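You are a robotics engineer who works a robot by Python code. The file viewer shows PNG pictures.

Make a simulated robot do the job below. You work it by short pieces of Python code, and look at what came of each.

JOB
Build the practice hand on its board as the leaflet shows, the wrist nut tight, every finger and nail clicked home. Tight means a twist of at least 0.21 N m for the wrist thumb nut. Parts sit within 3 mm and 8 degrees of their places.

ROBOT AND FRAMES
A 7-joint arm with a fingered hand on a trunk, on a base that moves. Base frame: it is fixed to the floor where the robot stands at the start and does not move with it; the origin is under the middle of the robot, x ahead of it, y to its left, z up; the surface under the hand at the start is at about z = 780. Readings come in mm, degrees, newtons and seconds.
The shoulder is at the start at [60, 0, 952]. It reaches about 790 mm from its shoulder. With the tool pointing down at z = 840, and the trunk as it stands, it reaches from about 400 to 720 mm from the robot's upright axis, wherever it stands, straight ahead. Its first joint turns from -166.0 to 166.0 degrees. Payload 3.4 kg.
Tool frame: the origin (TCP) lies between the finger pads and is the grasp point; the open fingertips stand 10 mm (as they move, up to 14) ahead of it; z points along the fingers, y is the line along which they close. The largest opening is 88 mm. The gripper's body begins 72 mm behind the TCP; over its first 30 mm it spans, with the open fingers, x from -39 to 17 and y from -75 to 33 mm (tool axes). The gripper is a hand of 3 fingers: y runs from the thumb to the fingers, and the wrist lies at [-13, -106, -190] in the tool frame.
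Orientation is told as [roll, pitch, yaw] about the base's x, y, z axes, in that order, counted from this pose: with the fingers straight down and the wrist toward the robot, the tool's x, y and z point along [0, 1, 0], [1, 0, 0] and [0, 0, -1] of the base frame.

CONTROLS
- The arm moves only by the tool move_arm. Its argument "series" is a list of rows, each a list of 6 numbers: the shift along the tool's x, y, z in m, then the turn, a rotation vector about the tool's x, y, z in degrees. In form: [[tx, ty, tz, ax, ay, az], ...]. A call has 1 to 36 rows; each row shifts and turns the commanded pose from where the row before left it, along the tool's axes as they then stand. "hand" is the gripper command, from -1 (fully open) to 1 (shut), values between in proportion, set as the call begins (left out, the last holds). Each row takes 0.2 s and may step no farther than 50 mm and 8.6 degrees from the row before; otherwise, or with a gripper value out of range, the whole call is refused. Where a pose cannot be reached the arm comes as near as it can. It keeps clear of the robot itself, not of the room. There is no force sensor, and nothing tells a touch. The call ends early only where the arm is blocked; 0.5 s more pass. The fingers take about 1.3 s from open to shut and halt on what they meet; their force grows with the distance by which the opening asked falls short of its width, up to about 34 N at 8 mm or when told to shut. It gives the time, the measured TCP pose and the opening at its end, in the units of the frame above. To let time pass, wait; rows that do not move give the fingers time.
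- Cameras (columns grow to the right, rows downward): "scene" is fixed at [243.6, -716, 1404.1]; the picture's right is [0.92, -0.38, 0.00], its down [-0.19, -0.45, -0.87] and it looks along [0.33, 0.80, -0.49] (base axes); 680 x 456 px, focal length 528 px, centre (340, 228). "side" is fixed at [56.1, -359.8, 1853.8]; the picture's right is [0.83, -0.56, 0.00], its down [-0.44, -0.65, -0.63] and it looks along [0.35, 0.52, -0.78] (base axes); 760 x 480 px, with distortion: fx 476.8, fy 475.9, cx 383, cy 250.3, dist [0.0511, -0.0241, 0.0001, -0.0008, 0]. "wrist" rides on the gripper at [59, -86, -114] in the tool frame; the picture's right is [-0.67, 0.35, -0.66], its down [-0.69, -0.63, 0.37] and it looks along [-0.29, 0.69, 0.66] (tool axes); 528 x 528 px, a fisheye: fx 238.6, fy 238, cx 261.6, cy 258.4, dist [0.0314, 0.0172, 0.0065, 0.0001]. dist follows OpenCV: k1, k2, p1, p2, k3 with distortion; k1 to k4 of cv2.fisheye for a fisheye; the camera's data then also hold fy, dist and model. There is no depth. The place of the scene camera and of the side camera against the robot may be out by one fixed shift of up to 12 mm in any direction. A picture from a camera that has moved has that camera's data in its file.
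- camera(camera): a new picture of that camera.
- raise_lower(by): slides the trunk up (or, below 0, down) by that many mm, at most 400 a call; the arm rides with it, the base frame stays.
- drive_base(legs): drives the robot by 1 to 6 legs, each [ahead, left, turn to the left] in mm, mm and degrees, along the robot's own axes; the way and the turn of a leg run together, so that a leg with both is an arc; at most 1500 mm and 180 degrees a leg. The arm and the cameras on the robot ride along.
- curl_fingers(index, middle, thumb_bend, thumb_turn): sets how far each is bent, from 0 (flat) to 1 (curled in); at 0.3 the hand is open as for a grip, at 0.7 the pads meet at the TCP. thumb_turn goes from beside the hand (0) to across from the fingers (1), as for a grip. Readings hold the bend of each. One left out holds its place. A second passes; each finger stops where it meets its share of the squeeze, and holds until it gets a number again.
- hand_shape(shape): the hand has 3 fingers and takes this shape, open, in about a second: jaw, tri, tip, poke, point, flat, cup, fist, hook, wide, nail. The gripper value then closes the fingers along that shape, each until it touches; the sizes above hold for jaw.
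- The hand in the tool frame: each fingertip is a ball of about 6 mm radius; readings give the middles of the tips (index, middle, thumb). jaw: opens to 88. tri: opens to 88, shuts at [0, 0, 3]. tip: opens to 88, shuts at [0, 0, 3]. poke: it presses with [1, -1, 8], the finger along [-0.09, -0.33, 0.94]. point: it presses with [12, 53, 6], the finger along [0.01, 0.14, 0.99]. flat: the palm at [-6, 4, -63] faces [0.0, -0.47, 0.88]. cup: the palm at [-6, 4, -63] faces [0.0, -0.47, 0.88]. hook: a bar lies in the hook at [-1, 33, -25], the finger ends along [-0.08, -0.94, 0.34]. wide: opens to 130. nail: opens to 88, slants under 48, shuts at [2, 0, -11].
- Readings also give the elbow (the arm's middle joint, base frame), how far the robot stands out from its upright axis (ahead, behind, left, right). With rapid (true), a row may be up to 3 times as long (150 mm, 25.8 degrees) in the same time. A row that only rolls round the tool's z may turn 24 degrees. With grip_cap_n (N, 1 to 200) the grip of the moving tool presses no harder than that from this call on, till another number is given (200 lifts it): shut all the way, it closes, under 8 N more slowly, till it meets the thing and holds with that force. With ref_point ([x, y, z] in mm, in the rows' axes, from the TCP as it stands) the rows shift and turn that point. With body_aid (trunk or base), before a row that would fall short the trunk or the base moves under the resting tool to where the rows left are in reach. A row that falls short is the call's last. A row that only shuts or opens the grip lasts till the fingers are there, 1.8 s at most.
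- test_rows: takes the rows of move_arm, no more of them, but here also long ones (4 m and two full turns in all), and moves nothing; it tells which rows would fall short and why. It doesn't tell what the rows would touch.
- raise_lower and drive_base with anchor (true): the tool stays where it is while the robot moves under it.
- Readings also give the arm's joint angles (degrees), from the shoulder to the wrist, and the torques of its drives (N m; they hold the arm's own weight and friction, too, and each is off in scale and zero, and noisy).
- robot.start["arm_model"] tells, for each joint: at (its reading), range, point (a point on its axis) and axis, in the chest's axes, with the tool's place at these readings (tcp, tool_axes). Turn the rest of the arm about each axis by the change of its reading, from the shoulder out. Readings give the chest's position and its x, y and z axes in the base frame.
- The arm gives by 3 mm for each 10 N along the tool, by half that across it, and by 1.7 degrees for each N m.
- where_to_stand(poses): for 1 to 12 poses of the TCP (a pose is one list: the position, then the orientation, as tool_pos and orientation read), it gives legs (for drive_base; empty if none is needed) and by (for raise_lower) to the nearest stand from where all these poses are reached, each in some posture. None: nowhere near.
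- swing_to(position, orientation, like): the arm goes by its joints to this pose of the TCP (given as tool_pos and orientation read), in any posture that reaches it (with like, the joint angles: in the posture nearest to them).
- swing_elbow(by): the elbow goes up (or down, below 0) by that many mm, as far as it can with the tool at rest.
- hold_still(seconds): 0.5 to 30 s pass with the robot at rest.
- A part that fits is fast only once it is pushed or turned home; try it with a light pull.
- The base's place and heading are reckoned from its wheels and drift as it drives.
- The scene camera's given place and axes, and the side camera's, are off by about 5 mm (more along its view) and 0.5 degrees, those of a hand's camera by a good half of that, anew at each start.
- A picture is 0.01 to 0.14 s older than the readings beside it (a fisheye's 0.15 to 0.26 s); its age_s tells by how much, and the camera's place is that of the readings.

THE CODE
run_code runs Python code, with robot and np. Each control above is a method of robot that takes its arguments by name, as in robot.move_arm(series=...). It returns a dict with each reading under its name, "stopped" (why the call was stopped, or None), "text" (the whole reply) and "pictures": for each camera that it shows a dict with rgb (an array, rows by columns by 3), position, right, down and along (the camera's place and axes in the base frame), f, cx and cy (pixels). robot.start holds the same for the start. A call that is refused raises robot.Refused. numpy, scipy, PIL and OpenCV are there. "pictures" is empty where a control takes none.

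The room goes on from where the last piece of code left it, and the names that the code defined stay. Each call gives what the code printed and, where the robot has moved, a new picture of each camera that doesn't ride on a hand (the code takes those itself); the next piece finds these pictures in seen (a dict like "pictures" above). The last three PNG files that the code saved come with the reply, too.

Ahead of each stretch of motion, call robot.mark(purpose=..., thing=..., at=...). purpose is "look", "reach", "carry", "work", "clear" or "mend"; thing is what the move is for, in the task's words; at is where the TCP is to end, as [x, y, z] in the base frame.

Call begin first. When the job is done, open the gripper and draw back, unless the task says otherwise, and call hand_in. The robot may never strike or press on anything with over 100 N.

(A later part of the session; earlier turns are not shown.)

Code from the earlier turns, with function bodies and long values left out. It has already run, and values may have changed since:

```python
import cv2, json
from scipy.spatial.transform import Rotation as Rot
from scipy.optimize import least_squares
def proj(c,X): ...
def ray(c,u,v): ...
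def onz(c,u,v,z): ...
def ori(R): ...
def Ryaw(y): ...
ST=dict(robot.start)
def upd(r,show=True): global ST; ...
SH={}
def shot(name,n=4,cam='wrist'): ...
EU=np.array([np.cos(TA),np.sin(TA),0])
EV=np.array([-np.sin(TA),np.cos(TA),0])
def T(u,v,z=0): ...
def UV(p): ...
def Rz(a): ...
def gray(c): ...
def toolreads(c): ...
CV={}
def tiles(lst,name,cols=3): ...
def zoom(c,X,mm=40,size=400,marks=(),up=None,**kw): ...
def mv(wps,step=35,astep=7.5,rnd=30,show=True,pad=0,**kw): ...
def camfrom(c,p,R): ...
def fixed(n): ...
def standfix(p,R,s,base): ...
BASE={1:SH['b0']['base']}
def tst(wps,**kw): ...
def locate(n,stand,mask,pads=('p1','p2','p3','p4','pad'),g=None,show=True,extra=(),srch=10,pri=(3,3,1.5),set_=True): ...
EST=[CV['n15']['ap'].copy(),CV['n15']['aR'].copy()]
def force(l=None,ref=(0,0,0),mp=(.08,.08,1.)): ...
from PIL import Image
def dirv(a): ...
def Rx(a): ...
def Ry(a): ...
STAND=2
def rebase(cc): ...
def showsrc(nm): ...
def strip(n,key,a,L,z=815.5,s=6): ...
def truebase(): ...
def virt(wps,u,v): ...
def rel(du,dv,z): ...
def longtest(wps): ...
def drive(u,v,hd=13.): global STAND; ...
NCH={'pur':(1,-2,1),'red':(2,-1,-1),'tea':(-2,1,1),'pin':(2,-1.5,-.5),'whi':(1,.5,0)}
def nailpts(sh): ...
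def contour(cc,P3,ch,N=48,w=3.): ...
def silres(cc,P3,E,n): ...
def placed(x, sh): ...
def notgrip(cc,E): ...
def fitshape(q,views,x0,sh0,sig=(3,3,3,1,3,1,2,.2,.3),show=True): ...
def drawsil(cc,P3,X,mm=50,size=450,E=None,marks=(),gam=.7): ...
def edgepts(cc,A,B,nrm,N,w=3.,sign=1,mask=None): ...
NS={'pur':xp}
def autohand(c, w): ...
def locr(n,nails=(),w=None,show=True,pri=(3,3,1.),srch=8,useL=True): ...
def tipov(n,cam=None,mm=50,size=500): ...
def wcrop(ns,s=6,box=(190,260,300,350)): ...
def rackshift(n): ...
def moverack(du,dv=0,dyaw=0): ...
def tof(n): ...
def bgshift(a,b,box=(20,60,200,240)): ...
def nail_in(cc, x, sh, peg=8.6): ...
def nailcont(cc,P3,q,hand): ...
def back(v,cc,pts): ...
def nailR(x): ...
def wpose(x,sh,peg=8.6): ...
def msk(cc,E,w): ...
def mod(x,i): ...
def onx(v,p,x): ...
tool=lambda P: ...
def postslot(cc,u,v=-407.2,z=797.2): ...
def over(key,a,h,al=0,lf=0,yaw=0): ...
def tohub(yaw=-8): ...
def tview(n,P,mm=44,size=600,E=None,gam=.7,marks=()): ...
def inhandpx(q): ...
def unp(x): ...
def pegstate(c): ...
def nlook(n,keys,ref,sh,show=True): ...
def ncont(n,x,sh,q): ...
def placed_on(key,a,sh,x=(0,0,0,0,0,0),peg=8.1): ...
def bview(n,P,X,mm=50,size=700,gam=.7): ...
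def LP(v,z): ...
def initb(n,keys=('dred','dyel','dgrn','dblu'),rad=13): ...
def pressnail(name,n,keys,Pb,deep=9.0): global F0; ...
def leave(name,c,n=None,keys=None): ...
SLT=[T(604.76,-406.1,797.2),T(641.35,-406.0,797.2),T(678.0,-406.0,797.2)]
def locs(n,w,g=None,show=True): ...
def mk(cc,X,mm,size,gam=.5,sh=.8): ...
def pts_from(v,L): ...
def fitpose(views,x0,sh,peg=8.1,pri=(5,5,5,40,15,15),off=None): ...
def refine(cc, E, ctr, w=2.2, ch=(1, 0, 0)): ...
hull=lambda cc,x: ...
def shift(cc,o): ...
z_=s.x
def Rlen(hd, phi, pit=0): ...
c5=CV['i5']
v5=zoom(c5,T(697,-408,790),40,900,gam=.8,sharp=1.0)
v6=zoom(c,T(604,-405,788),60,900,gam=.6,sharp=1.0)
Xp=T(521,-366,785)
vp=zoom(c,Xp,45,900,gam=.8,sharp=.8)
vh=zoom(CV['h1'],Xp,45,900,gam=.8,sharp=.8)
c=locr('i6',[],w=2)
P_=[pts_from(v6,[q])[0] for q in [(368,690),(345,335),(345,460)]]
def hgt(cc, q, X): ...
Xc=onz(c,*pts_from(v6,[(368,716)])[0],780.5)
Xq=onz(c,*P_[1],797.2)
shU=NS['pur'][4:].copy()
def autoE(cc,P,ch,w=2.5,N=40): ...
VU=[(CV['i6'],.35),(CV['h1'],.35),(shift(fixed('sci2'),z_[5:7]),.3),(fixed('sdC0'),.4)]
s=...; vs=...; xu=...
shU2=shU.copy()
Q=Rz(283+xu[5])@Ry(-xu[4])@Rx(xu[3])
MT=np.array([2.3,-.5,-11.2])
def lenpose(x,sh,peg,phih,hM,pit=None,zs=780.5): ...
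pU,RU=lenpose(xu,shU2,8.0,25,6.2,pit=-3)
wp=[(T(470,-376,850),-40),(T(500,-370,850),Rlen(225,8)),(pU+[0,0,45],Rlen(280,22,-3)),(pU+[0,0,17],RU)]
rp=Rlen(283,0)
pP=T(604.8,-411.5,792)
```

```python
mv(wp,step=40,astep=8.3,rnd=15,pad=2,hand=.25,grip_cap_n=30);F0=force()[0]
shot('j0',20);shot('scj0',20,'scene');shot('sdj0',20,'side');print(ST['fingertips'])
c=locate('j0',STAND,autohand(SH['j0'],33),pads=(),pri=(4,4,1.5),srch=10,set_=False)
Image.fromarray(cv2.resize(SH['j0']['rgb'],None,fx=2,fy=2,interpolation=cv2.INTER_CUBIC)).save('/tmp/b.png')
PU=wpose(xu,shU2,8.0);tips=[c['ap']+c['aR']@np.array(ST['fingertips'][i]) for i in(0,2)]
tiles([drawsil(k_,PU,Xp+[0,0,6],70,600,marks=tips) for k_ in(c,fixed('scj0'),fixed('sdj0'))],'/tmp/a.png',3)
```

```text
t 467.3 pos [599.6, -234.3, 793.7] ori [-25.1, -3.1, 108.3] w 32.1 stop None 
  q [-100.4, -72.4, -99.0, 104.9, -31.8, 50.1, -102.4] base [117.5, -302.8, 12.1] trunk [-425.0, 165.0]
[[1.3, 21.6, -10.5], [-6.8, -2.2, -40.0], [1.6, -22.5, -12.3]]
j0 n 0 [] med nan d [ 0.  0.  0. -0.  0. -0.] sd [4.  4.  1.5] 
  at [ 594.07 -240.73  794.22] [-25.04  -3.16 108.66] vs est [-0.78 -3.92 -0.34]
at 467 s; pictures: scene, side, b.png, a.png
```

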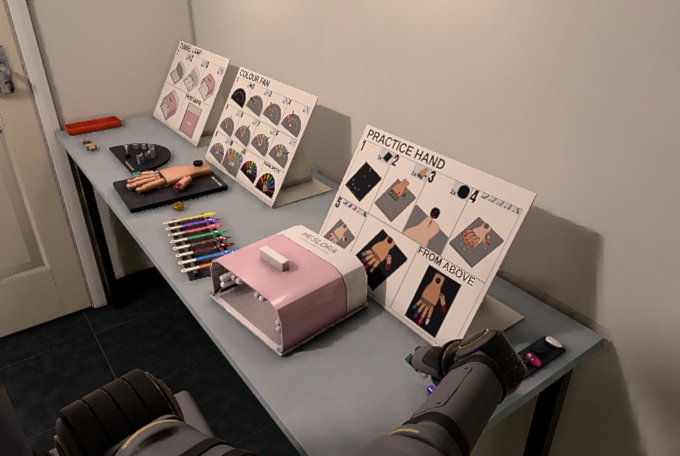

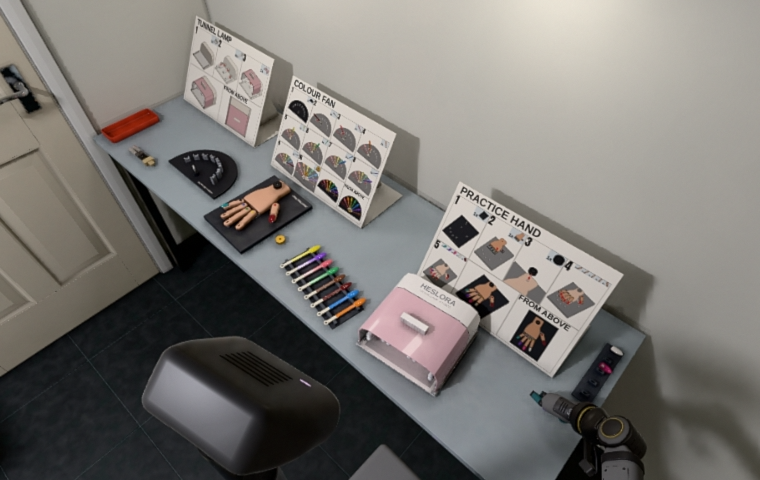

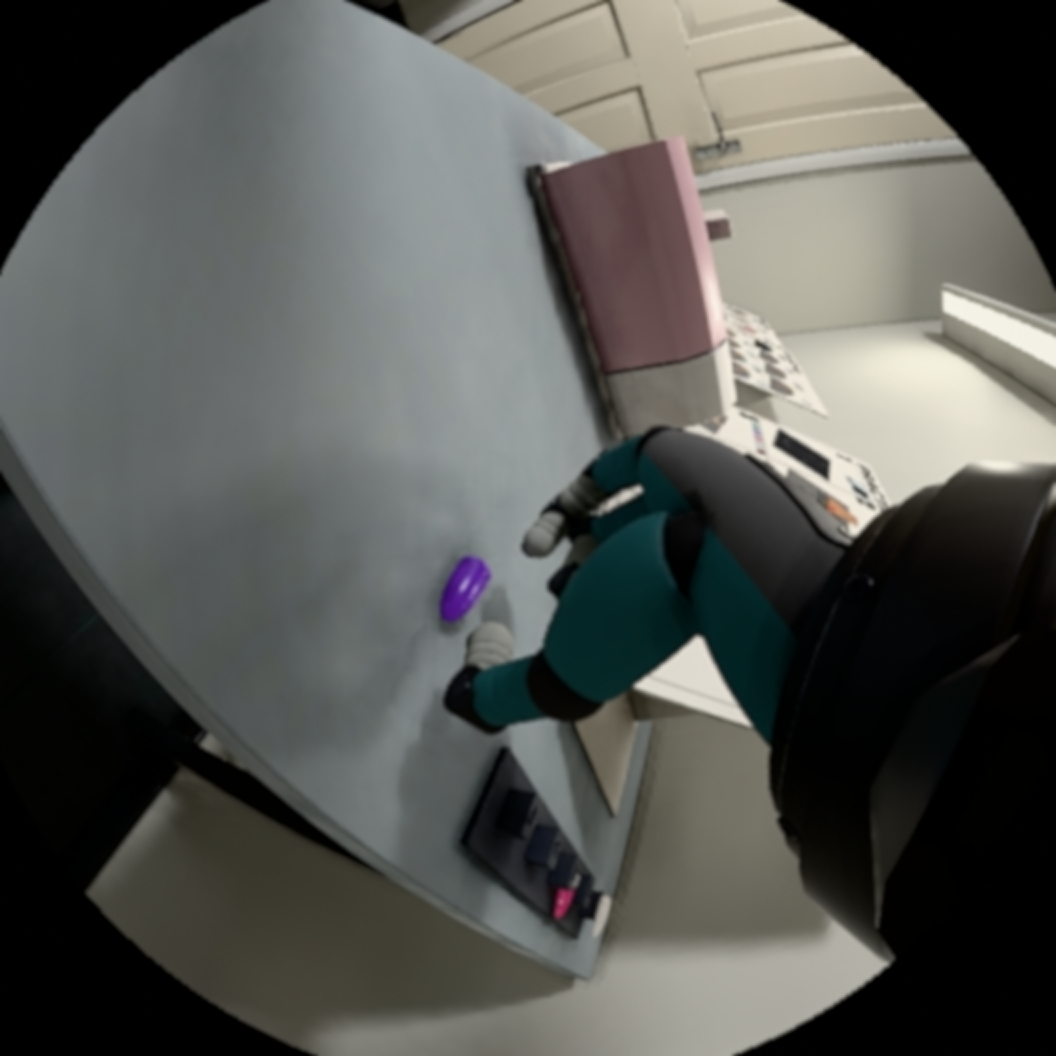

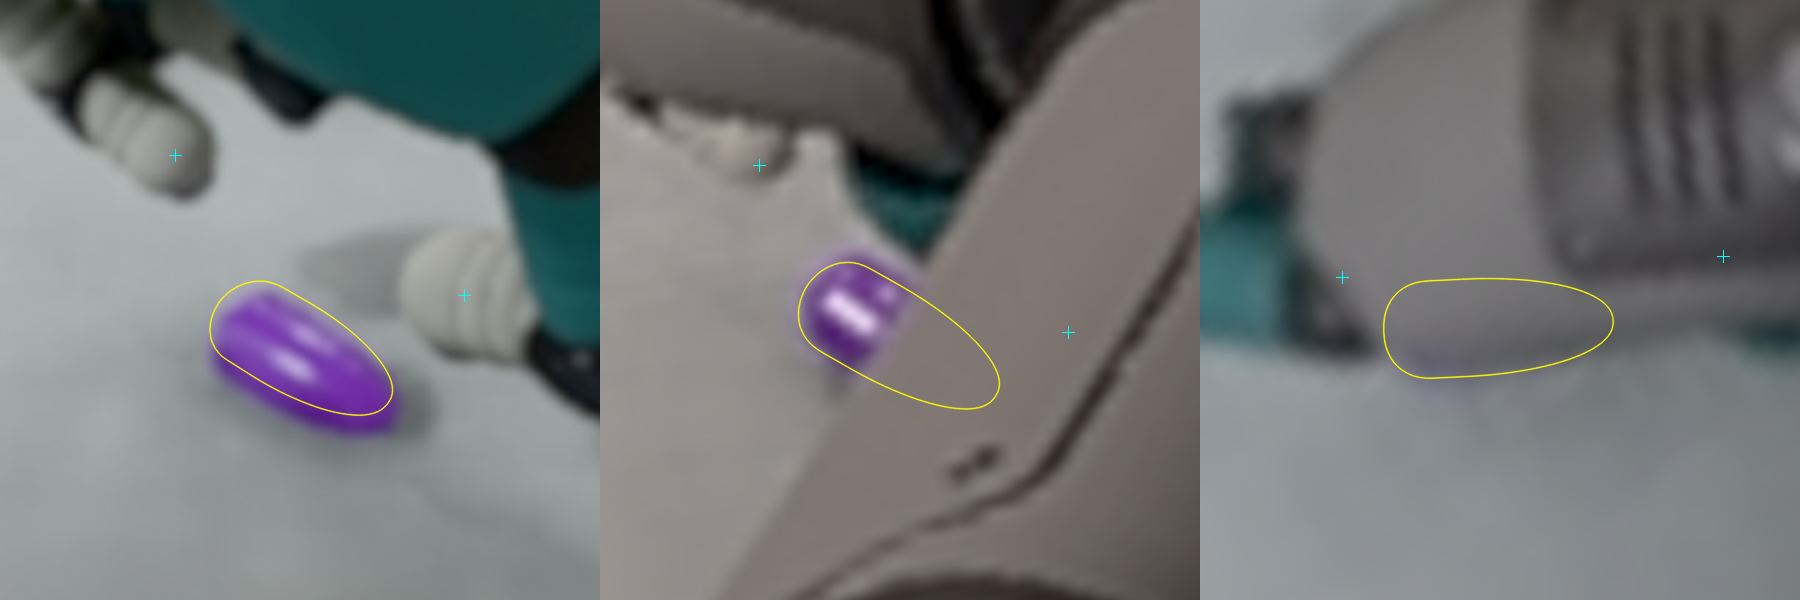

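```python
print(ST['elbow'])
# true lower edges of the rack, from the two good earlier views
for n in('h1','i6'):
    cc=CV[n];du=-1.9 if n=='h1' else 0
    X_,_=edgepts(cc,T(588.6-du,-392,780.5),T(588.6-du,-424,780.5),-EU,10,4);U=np.array([UV(x) for x in X_]);print(n,'near',np.polyfit(U[:,1]+408,U[:,0]+du,1))
    X_,_=edgepts(cc,T(340,-447,780.5),T(700,-447,780.5),-EV,60,14);U=np.array([UV(x) for x in X_]);print(n,'table edge',np.round(U[::6,:2],1).tolist())
v=zoom(c,T(600,-415,785),80,900,gam=.6,sharp=.8,marks=[T(588.6,-387.5,780.5),T(588.6,-428,780.5)]+SLT);Image.fromarray(v['im']).save('/tmp/a.png');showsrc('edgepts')
```

```text
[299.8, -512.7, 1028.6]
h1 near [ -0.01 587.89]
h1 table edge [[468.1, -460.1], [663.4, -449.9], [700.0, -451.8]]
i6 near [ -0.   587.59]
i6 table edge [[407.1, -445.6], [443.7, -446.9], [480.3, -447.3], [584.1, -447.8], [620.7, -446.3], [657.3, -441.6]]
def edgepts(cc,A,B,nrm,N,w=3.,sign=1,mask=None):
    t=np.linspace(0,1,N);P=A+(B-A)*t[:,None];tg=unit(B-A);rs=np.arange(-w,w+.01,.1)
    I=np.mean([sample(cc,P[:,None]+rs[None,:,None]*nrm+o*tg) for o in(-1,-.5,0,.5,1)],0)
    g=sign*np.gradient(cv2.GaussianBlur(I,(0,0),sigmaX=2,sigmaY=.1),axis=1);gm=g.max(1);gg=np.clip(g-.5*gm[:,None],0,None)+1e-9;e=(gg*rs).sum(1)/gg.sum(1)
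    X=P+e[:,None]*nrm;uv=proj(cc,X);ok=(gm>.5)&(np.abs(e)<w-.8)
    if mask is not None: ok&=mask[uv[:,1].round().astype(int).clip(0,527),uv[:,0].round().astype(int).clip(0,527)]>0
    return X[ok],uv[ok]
at 467 s; pictures: a.png
```

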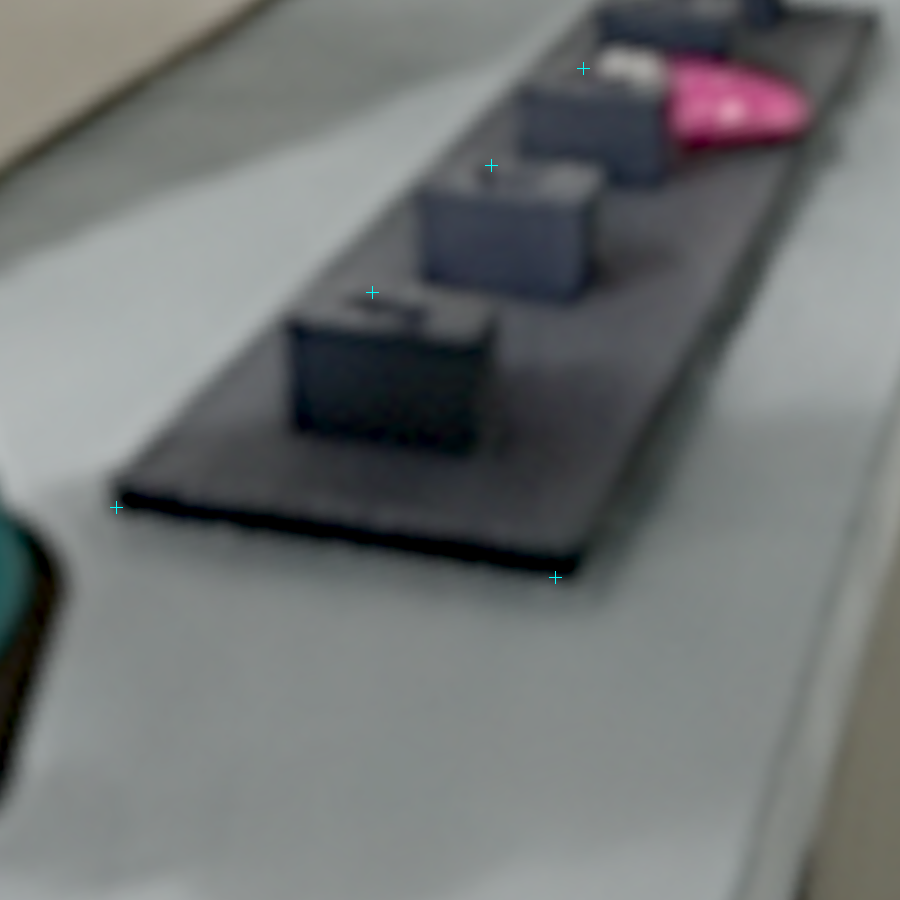

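```python
def locn(n,P,ch,pts=(),w=None,zsig=1.5,z0=None,g=None,show=True,wE=3.5):
    c=SH[n];c['stand']=STAND;c['base']=BASE[STAND];gray(c);p0,Q0=standfix(*toolreads(c),STAND,c['base']);p,R=(p0,Q0) if g is None else g
    for it in range(4):
        cc=camfrom(c,p,R);E,nn,ct=contour(cc,P,ch,N=40,w=wE);E=E[ct>.5*np.percentile(ct,75)]
        if w is not None: E=E[w(cc,E)]
        def f(x):
            k_=camfrom(c,p0+x[:3],Rot.from_rotvec(np.radians(x[3:])).as_matrix()@Q0)
            return np.concatenate([silres(k_,P,E,None)/.5]+[(proj(k_,X_)-q)/.25 for X_,q in pts]+[x[:2]/5,[(x[2]+(0 if z0 is None else p0[2]-z0))/zsig],x[3:]/.2])
        s=least_squares(f,np.r_[p-p0,0,0,0],loss='soft_l1',f_scale=1.5);p=p0+s.x[:3];R=Rot.from_rotvec(np.radians(s.x[3:])).as_matrix()@Q0
    cc=camfrom(c,p,R);cc['ap']=p;cc['aR']=R;cc['E']=E;CV[n]=cc
    if show:print(n,'d',s.x,'sd',np.sqrt(np.diag(np.linalg.inv(s.jac.T@s.jac)))[:3],'\n  at uv',UV(p),ori(R),'rms',np.std(silres(cc,P,E,None)))
    return cc
q_=pts_from(v,[(390,312),(510,180)])
c=locn('j0',PU,NCH['pur'],pts=[(SLT[0],q_[0]),(SLT[1],q_[1])])
print('goal',UV(pU),ori(RU),'delta',UV(pU-c['ap']))
Image.fromarray(drawsil(c,PU,Xp,50,700,E=c['E'])).save('/tmp/a.png')
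```

```text
j0 d [ 0.84  2.6   0.53 -0.09 -0.2   0.02] sd [0.23 0.39 0.31] 
  at uv [ 526.1  -365.85  794.76] [-25.2   -3.01 108.69] rms 0.27333536444369066
goal [ 526.33 -364.55  777.56] [-25.    -3.   108.09] delta [  0.24   1.3  -17.2 ]
at 467 s; pictures: a.png
```

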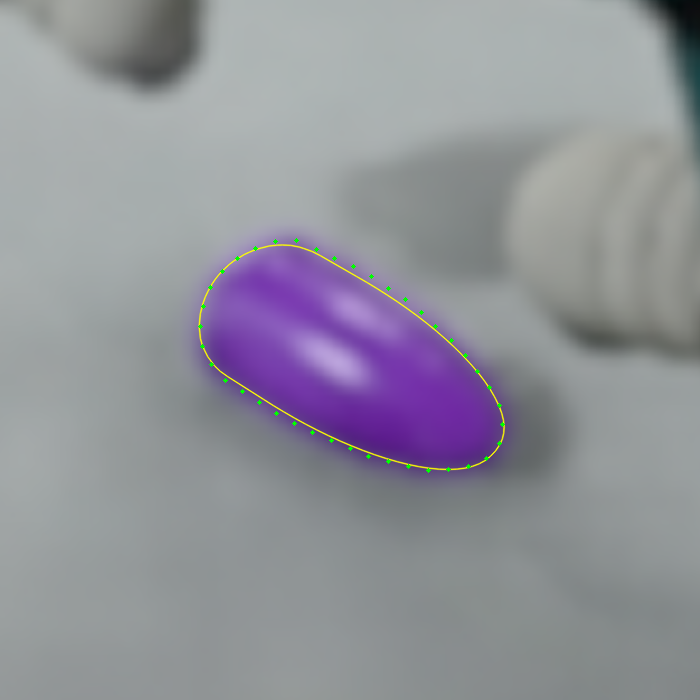

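```python
rebase(c);MT=np.array([2.0,-.5,-11.3]);pU,RU=lenpose(xu,shU2,8.0,26,6.2,pit=-3)
mv([(pU+[0,0,6],RU),(pU+[0,0,-.7],RU)],step=4.5,rnd=2,pad=2)
shot('j1',20);print(ST['fingertips'],(force()[0]-F0)[:3])
def notfing(cc,E,r=7.5):
    ok=np.ones(len(E),bool)
    for i in(0,2):
        Xb=cc['position']*0+CURP[0]+CURP[1]@np.array(ST['fingertips'][i]);q=proj(cc,Xb);ok&=np.linalg.norm(E-q,axis=1)>r*238/np.linalg.norm(cc['position']-Xb)
    return ok
CURP=[EST[0].copy(),EST[1].copy()]
c=locn('j1',PU,NCH['pur'],w=notfing,g=(EST[0].copy(),EST[1].copy()),z0=toolreads(SH['j1'])[0][2]+.5,zsig=.5)
print('goal',UV(pU),'delta',UV(pU-c['ap']),'tool',c['aR'].T@(pU-c['ap']))
v=zoom(c,T(600,-415,785),80,700,gam=.6,sharp=.8,marks=SLT)
tiles([drawsil(c,PU,Xp,56,700,E=c['E']),v['im']],'/tmp/a.png',2)
```

```text
t 469.1 pos [600.0, -234.0, 777.9] ori [-25.6, -2.8, 107.7] w 32.7 stop None 
  q [-101.1, -70.9, -102.7, 106.0, -29.6, 46.4, -105.4] base [117.5, -302.8, 12.1] trunk [-425.0, 165.0]
[[1.3, 21.6, -10.5], [-6.8, -2.2, -40.0], [1.6, -22.5, -12.3]] [-0.32  0.76 -2.22]
j1 d [ 1.55  3.41 -1.53 -0.04  0.03  0.04] sd [0.59 1.1  0.65] 
  at uv [ 526.76 -363.96  776.32] [-25.49  -2.82 108.11] rms 0.41239023859828616
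goal [ 526.27 -364.55  777.46] delta [-0.5  -0.59  1.14] tool [-0.01 -0.49 -1.29]
at 469 s; pictures: scene, side, a.png
```

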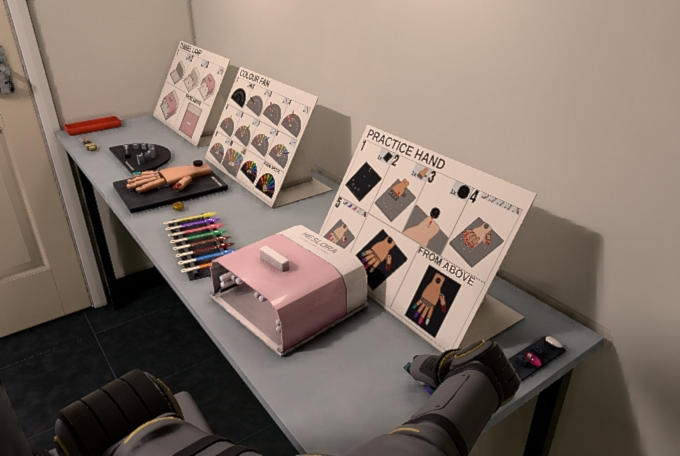

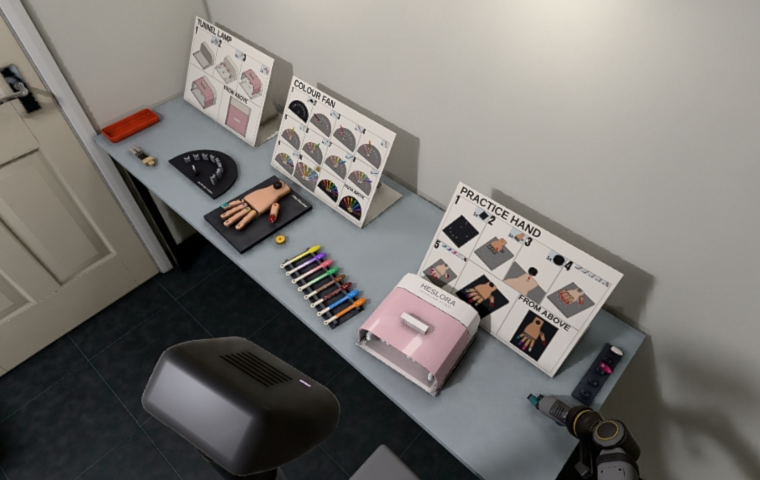

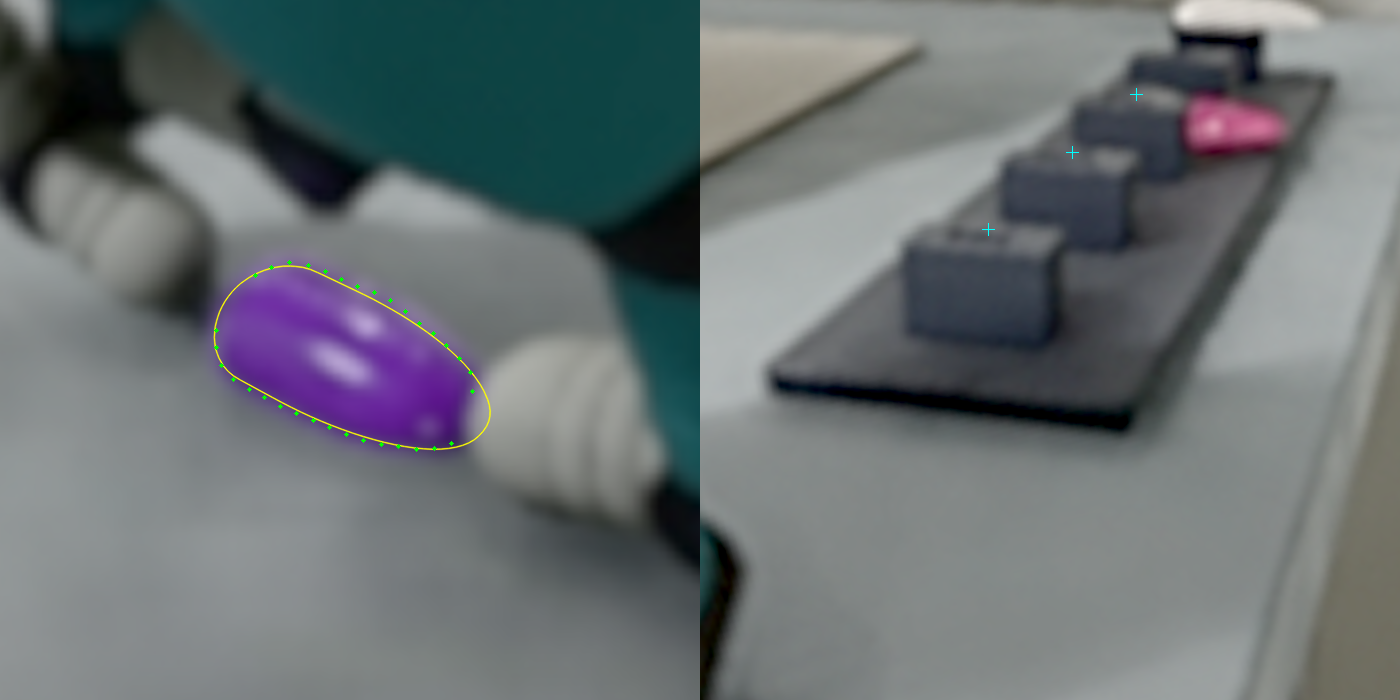

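```python
q_=pts_from(v,[(282,237),(367,160)])
c=locn('j1',PU,NCH['pur'],w=lambda cc,E:notfing(cc,E,10.5),pts=[(SLT[0],q_[0]),(SLT[1],q_[1])],g=(EST[0].copy(),EST[1].copy()),z0=toolreads(SH['j1'])[0][2]+.5,zsig=.7)
print('goal',UV(pU),'delta',UV(pU-c['ap']),'tool',c['aR'].T@(pU-c['ap']))
tips=[c['ap']+c['aR']@np.array(ST['fingertips'][i]) for i in(0,2)];print([UV(t) for t in tips])
Image.fromarray(drawsil(c,PU,Xp,56,900,E=c['E'],marks=tips+[t*[1,1,0]+[0,0,780.5] for t in tips])).save('/tmp/a.png')
```

```text
j1 d [ 0.77  2.22 -0.63 -0.09 -0.22 -0.02] sd [0.52 0.46 0.42] 
  at uv [ 525.73 -364.95  777.21] [-25.71  -2.69 108.06] rms 0.23269909279672688
goal [ 526.27 -364.55  777.46] delta [0.54 0.4  0.24] tool [-0.61  0.36  0.04]
[array([ 518.16, -344.38,  787.12]), array([ 521.01, -388.42,  786.53])]
at 469 s; pictures: a.png
```

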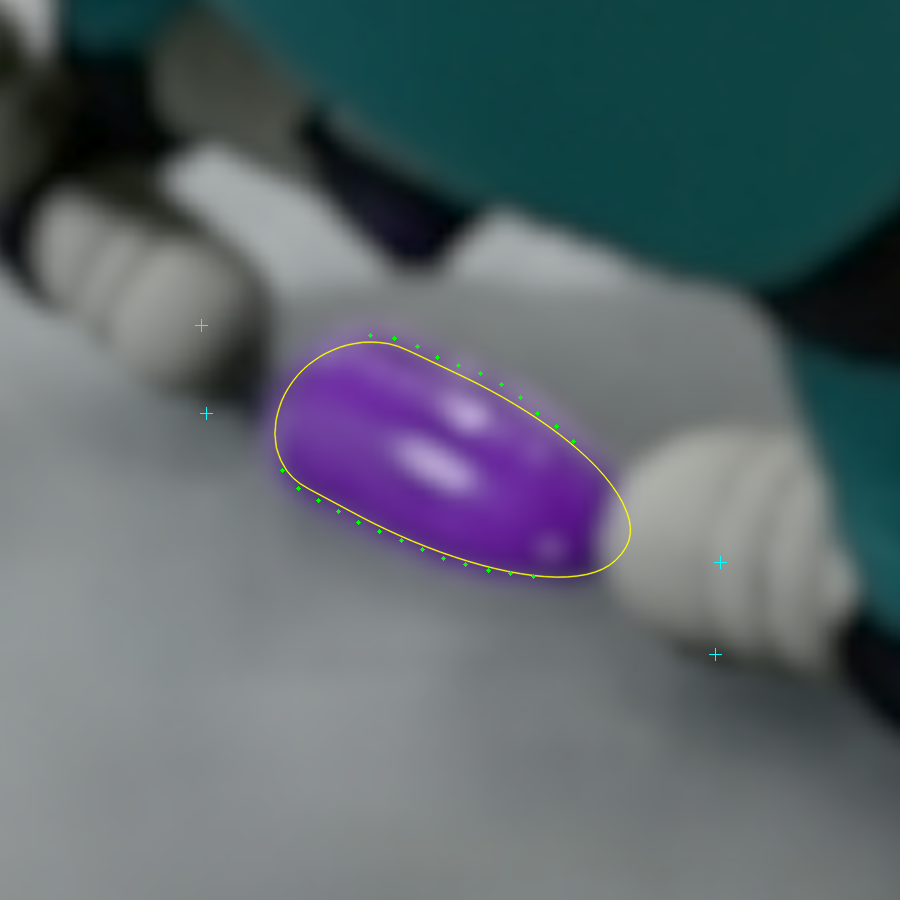

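```python
cmd=EST[0].copy();rebase(c)
robot.mark(purpose='carry',thing='purple nail',at=[float(v) for v in pP])
upd(robot.move_arm(series=[[0.]*6],hand=1,grip_cap_n=5));print(ST['fingertips'],(force()[0]-F0)[:3])
shot('j2',10)
mv([(EST[0]+[0,0,9],EST[1])],step=3,pad=2)
shot('j3',20);print(ST['fingertips'],(force()[0]-F0)[:3])
Pt=(PU-c['ap'])@c['aR']
tiles([tview(m,Pt,mm=56,size=600) for m in ['j1','j2','j3']],'/tmp/a.png',3)
```

```text
t 471.6 pos [600.0, -233.8, 777.7] ori [-25.3, -2.8, 107.9] w 7.6 stop None 
  q [-101.2, -70.9, -102.7, 106.0, -29.6, 46.4, -105.3] base [117.5, -302.8, 12.1] trunk [-425.0, 165.0]
[[3.1, 7.4, -11.9], [-7.2, -2.7, -46.7], [1.6, -11.7, -12.1]] [-0.42  0.78 -1.11]
t 473.5 pos [599.9, -233.9, 785.4] ori [-25.3, -2.8, 107.9] w 0.0 stop None 
  q [-101.0, -70.4, -101.8, 105.8, -29.2, 47.0, -104.9] base [117.5, -302.8, 12.1] trunk [-425.0, 165.0]
[[3.4, 2.2, -10.9], [-7.6, -3.2, -45.2], [1.4, -7.1, -11.8]] [-0.54 -0.05  0.8 ]
at 474 s; pictures: scene, side, a.png
```

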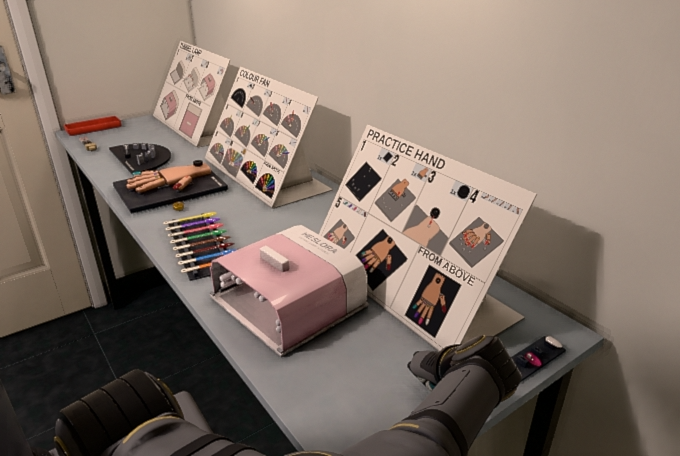

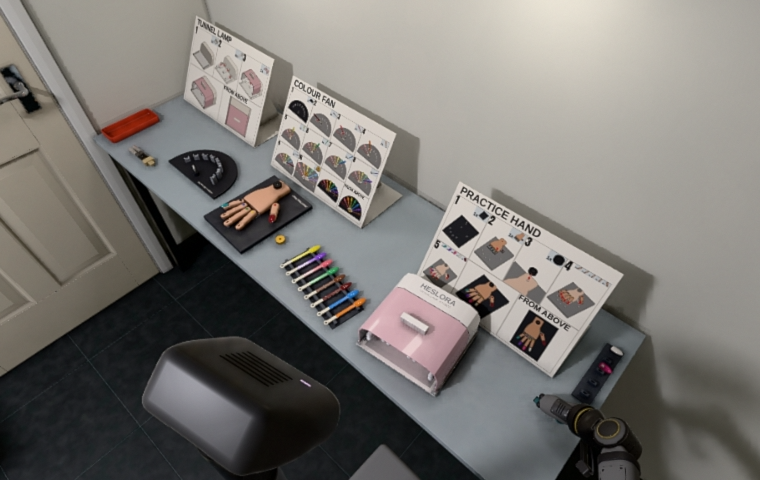

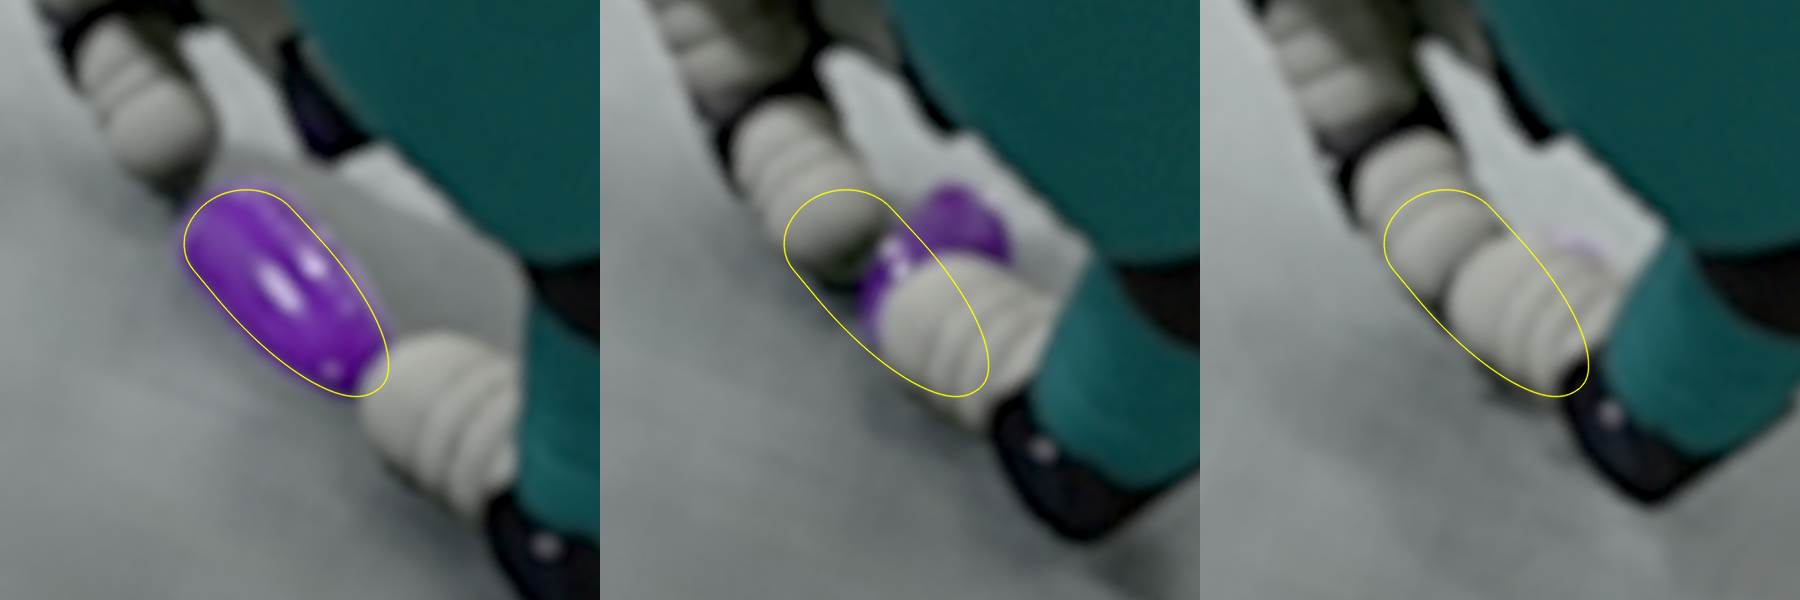

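```python
up_=EST[0]+T(12,0,32)
robot.mark(purpose='mend',thing='purple nail',at=[float(v) for v in up_])
mv([(EST[0]+[0,0,10],EST[1]),(up_,Rlen(288,10))],step=14,astep=7,rnd=4,pad=2,hand=.5,grip_cap_n=30)
shot('j4',20);shot('scj4',30,'scene');shot('sdj4',20,'side');print(ST['fingertips'])
c=locate('j4',STAND,autohand(SH['j4'],22),pads=(),pri=(4,4,1.5),srch=10,set_=False)
v=zoom(c,T(620,-415,790),80,700,gam=.6,sharp=.8,marks=SLT)
tiles([zoom(c,Xp,60,700,gam=.8,sharp=.6)['im'],v['im'],zoom(fixed('scj4'),Xp,60,700)['im'],zoom(fixed('sdj4'),Xp,60,700)['im']],'/tmp/a.png',2)
```

```text
t 474.9 pos [612.2, -229.8, 816.4] ori [-9.9, -0.6, 107.5] w 21.1 stop None 
  q [-114.7, -64.7, -104.1, 88.8, -25.1, 65.1, -94.1] base [117.5, -302.8, 12.1] trunk [-425.0, 165.0]
[[2.3, 17.4, -9.5], [-7.8, -2.4, -40.2], [1.8, -17.5, -11.7]]
j4 n 5 [] med 0.07 d [ 0.68  2.55 -0.06  0.15  0.03  0.06] sd [1.11 3.27 0.97] 
  at [ 607.21 -232.64  815.99] [ -9.91  -0.77 107.89] vs est [ 1.16  1.99 -2.22]
at 475 s; pictures: scene, side, a.png
```

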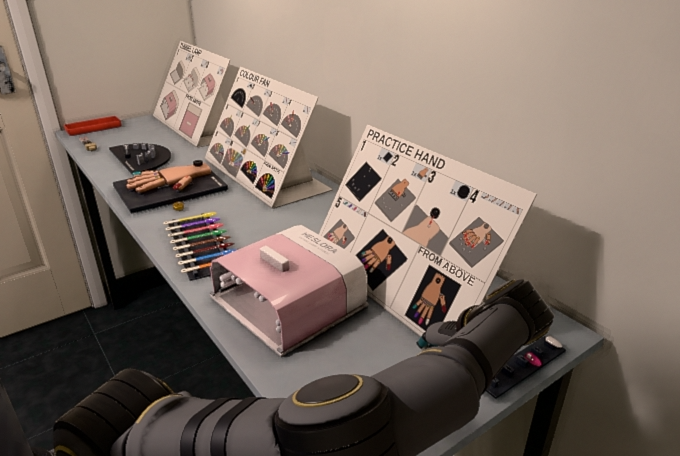

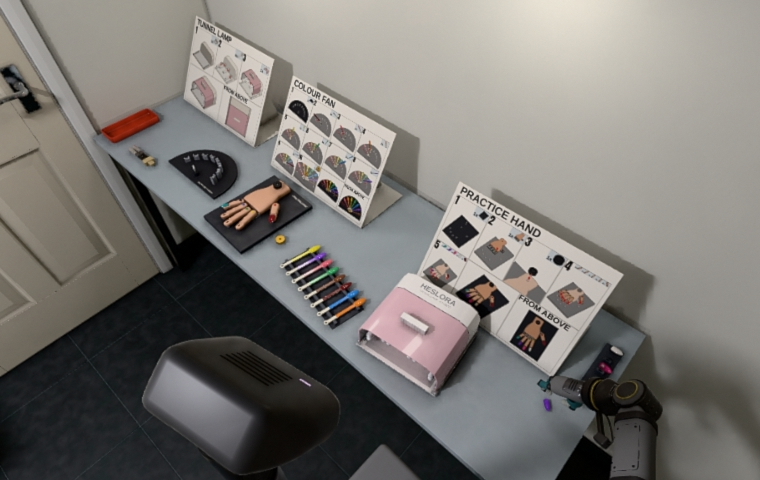

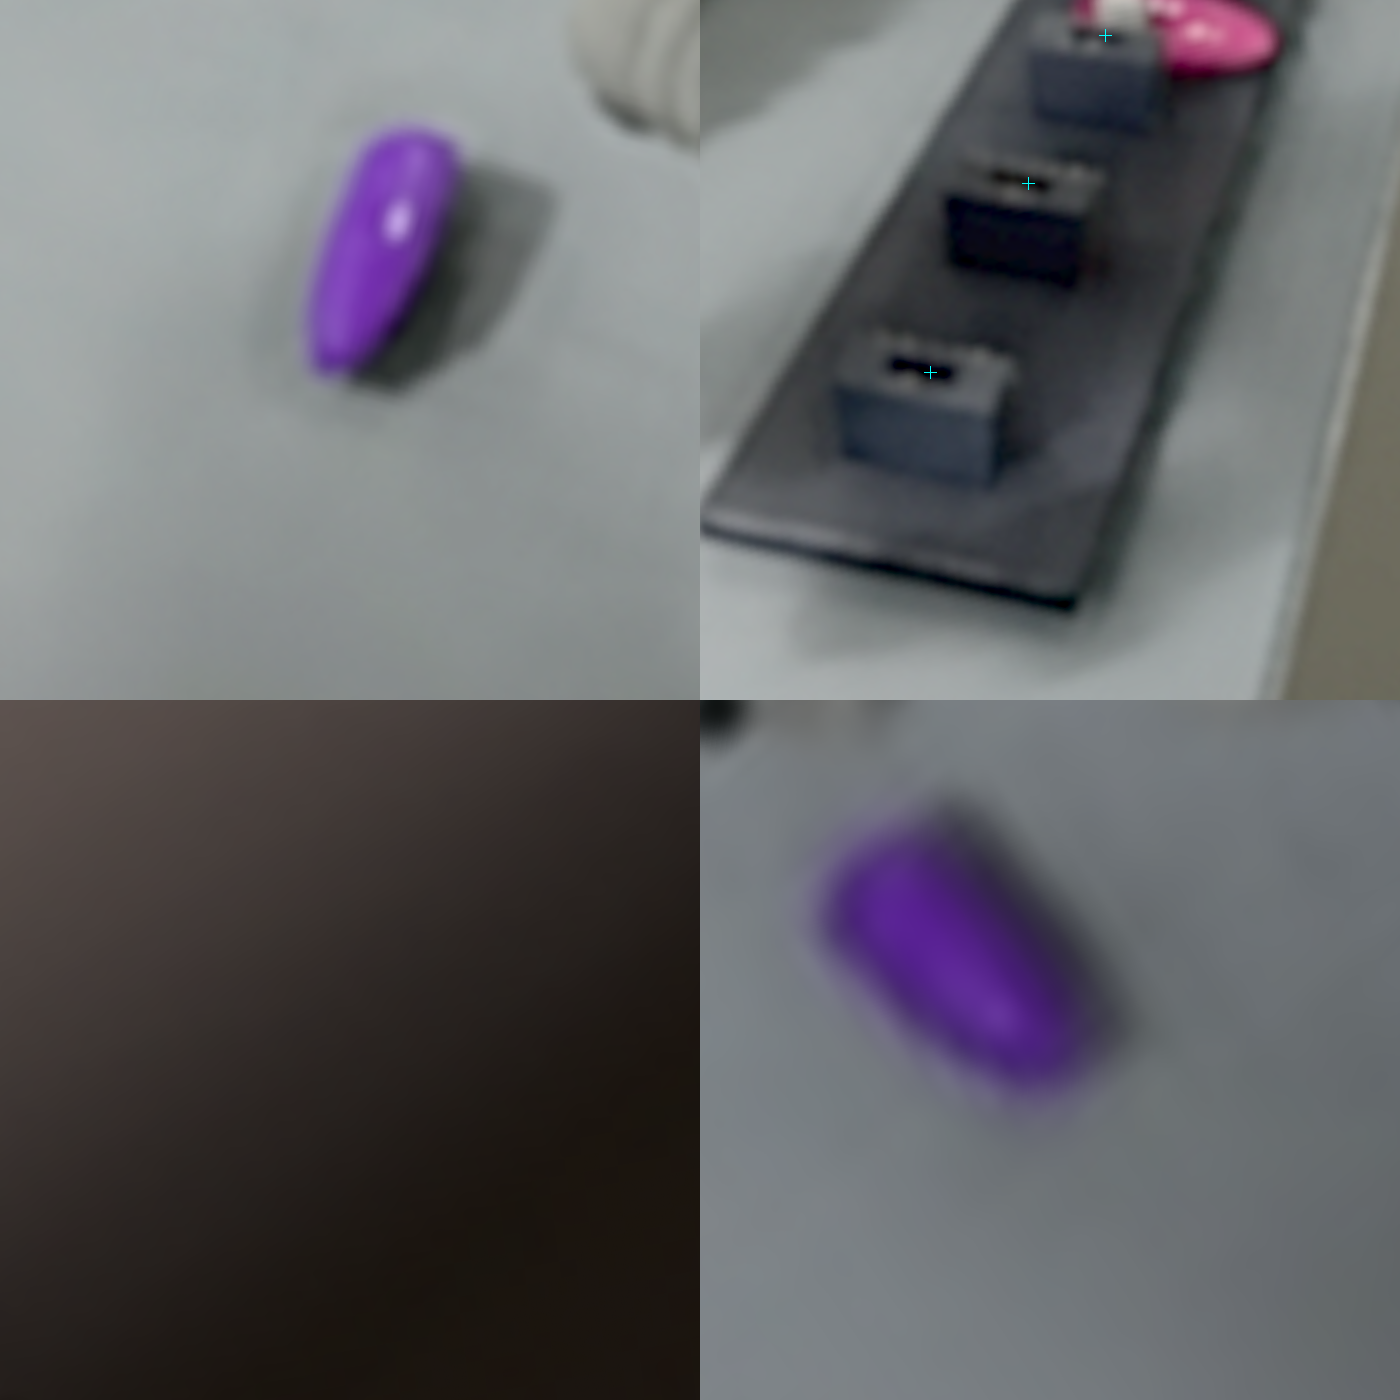

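```python
def locp(n,pts,g=None,zsig=1.,show=True):
    c=SH[n];c['stand']=STAND;c['base']=BASE[STAND];gray(c);p0,Q0=standfix(*toolreads(c),STAND,c['base'])
    def f(x):
        k_=camfrom(c,p0+x[:3],Rot.from_rotvec(np.radians(x[3:])).as_matrix()@Q0)
        return np.concatenate([(proj(k_,X_)-q)/.25 for X_,q in pts]+[(x[:3]-DOFF)/[2,2,zsig],x[3:]/.2])
    s=least_squares(f,np.r_[DOFF,0,0,0],loss='soft_l1');p=p0+s.x[:3];R=Rot.from_rotvec(np.radians(s.x[3:])).as_matrix()@Q0
    cc=camfrom(c,p,R);cc['ap']=p;cc['aR']=R;CV[n]=cc
    if show:print(n,'d',s.x,'sd',np.sqrt(np.diag(np.linalg.inv(s.jac.T@s.jac)))[:3],'\n  at uv',UV(p),ori(R))
    return cc
DOFF=np.array([.8,2.4,0.])
q_=pts_from(v,[(222,370),(320,182),(396,36)]);c=locp('j4',list(zip(SLT,q_)))
def fitlying(views,x0,sh,peg,ch,zs=780.5,sig=(5,5,3,8,4,20),fil=None,it=4):
    x=np.array(x0,float);x0=x.copy()
    for _ in range(it):
        vs=[(cc,autoE(cc,wpose(x,sh,peg),ch,w=3.5 if cc.get('model')=='fisheye' else 2.2),w,so) for cc,w,so in views]
        if fil: vs=[(cc,E[fil(cc,E)] if cc.get('model')=='fisheye' else E,w,so) for cc,E,w,so in vs]
        def f(z):
            P=wpose(z[:6],sh,peg);return np.r_[np.concatenate([silres(shift(cc,z[6+2*i:8+2*i]*so),P,E,None)/w for i,(cc,E,w,so) in enumerate(vs)]),z[6:],(z[:6]-x0)/sig,(P[:,2].min()-zs)/.3]
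        s=least_squares(f,np.r_[x,np.zeros(2*len(vs))],loss='soft_l1');x=s.x[:6]
    print('pose',x,'sd',np.sqrt(np.diag(np.linalg.inv(s.jac.T@s.jac)))[:6],'rms',[round(float(np.std(silres(cc,wpose(x,sh,peg),E,None))),2) for cc,E,w,so in vs]);return x,vs
shU2[1]=5.95;shU2[2]=3.7
vq=zoom(c,Xp,60,700);Xb_=onz(c,*pts_from(vq,[(415,140)])[0],785);Xt_=onz(c,*pts_from(vq,[(330,375)])[0],783);hd=np.degrees(np.arctan2(*(Xt_-Xb_)[1::-1]))%360;print(hd)
x0=np.r_[UV(Xb_+8*dirv(hd))[:2],783.8,33,-3.6,hd-283]
xu,vs=fitlying([(c,.35,.01),(shift(fixed('sdj4'),[.42,-.18]),.4,.25)],x0,shU2,8.,NCH['pur'])
PU=wpose(xu,shU2,8.);Xp=PU.mean(0);tiles([drawsil(cc,PU,Xp,45,600,E=E) for cc,E,w,so in vs],'/tmp/a.png',2)
def crosspose(x,rho,s=0.,zs=780.5,side=1,dy=0.):
    # side=1: index on the -Y (low) rim; rho: roll with the index down
    hd=283+x[5];R=Ryaw(hd-90*side)@Rx(rho);Xc=T(*x[:3])+s*dirv(hd);p=Xc-R@np.array([2.,-.5+dy,-7.5])
    low=min((R@np.array([2,14,-10.5]))[2]-6,(R@np.array([2,9.7,-4.0]))[2],(R@np.array([2,-10,-5.4]))[2]);p[2]=zs-low;return p,R
pX,RX=crosspose(xu,9.5);print(UV(pX),ori(RX),[UV(pX+RX@t) for t in([2,14,-10.5],[2,-14.5,-11.9])])
wp=[(pX+[0,0,28],RX),(pX+[0,0,14],RX)];rebase(c);tst(wp+[(pX,RX)],step=20,astep=8)
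```

```text
j4 d [ 0.49  1.59  0.22  0.   -0.05 -0.07] sd [0.75 0.57 0.75] 
  at uv [ 538.91 -364.16  816.27] [ -9.94  -0.6  107.76]
237.15467644238703
pose [ 532.71 -353.87  784.09   35.84   -1.94  -45.45] sd [0.18 0.26 0.3  1.16 0.94 0.54] rms [0.15, 0.2]
[ 534.66 -353.    778.45] [  0.     9.5  147.55] [array([ 522.33, -343.33,  786.5 ]), array([ 541.88, -363.2 ,  792.58])]
8 every row is in reach
fingertips at the last pose, as now bent (base frame): [[589.0, -212.0, 786.0], [606.0, -212.0, 819.0], [618.0, -230.0, 794.0]]
at 475 s; pictures: scene, side, a.png
```

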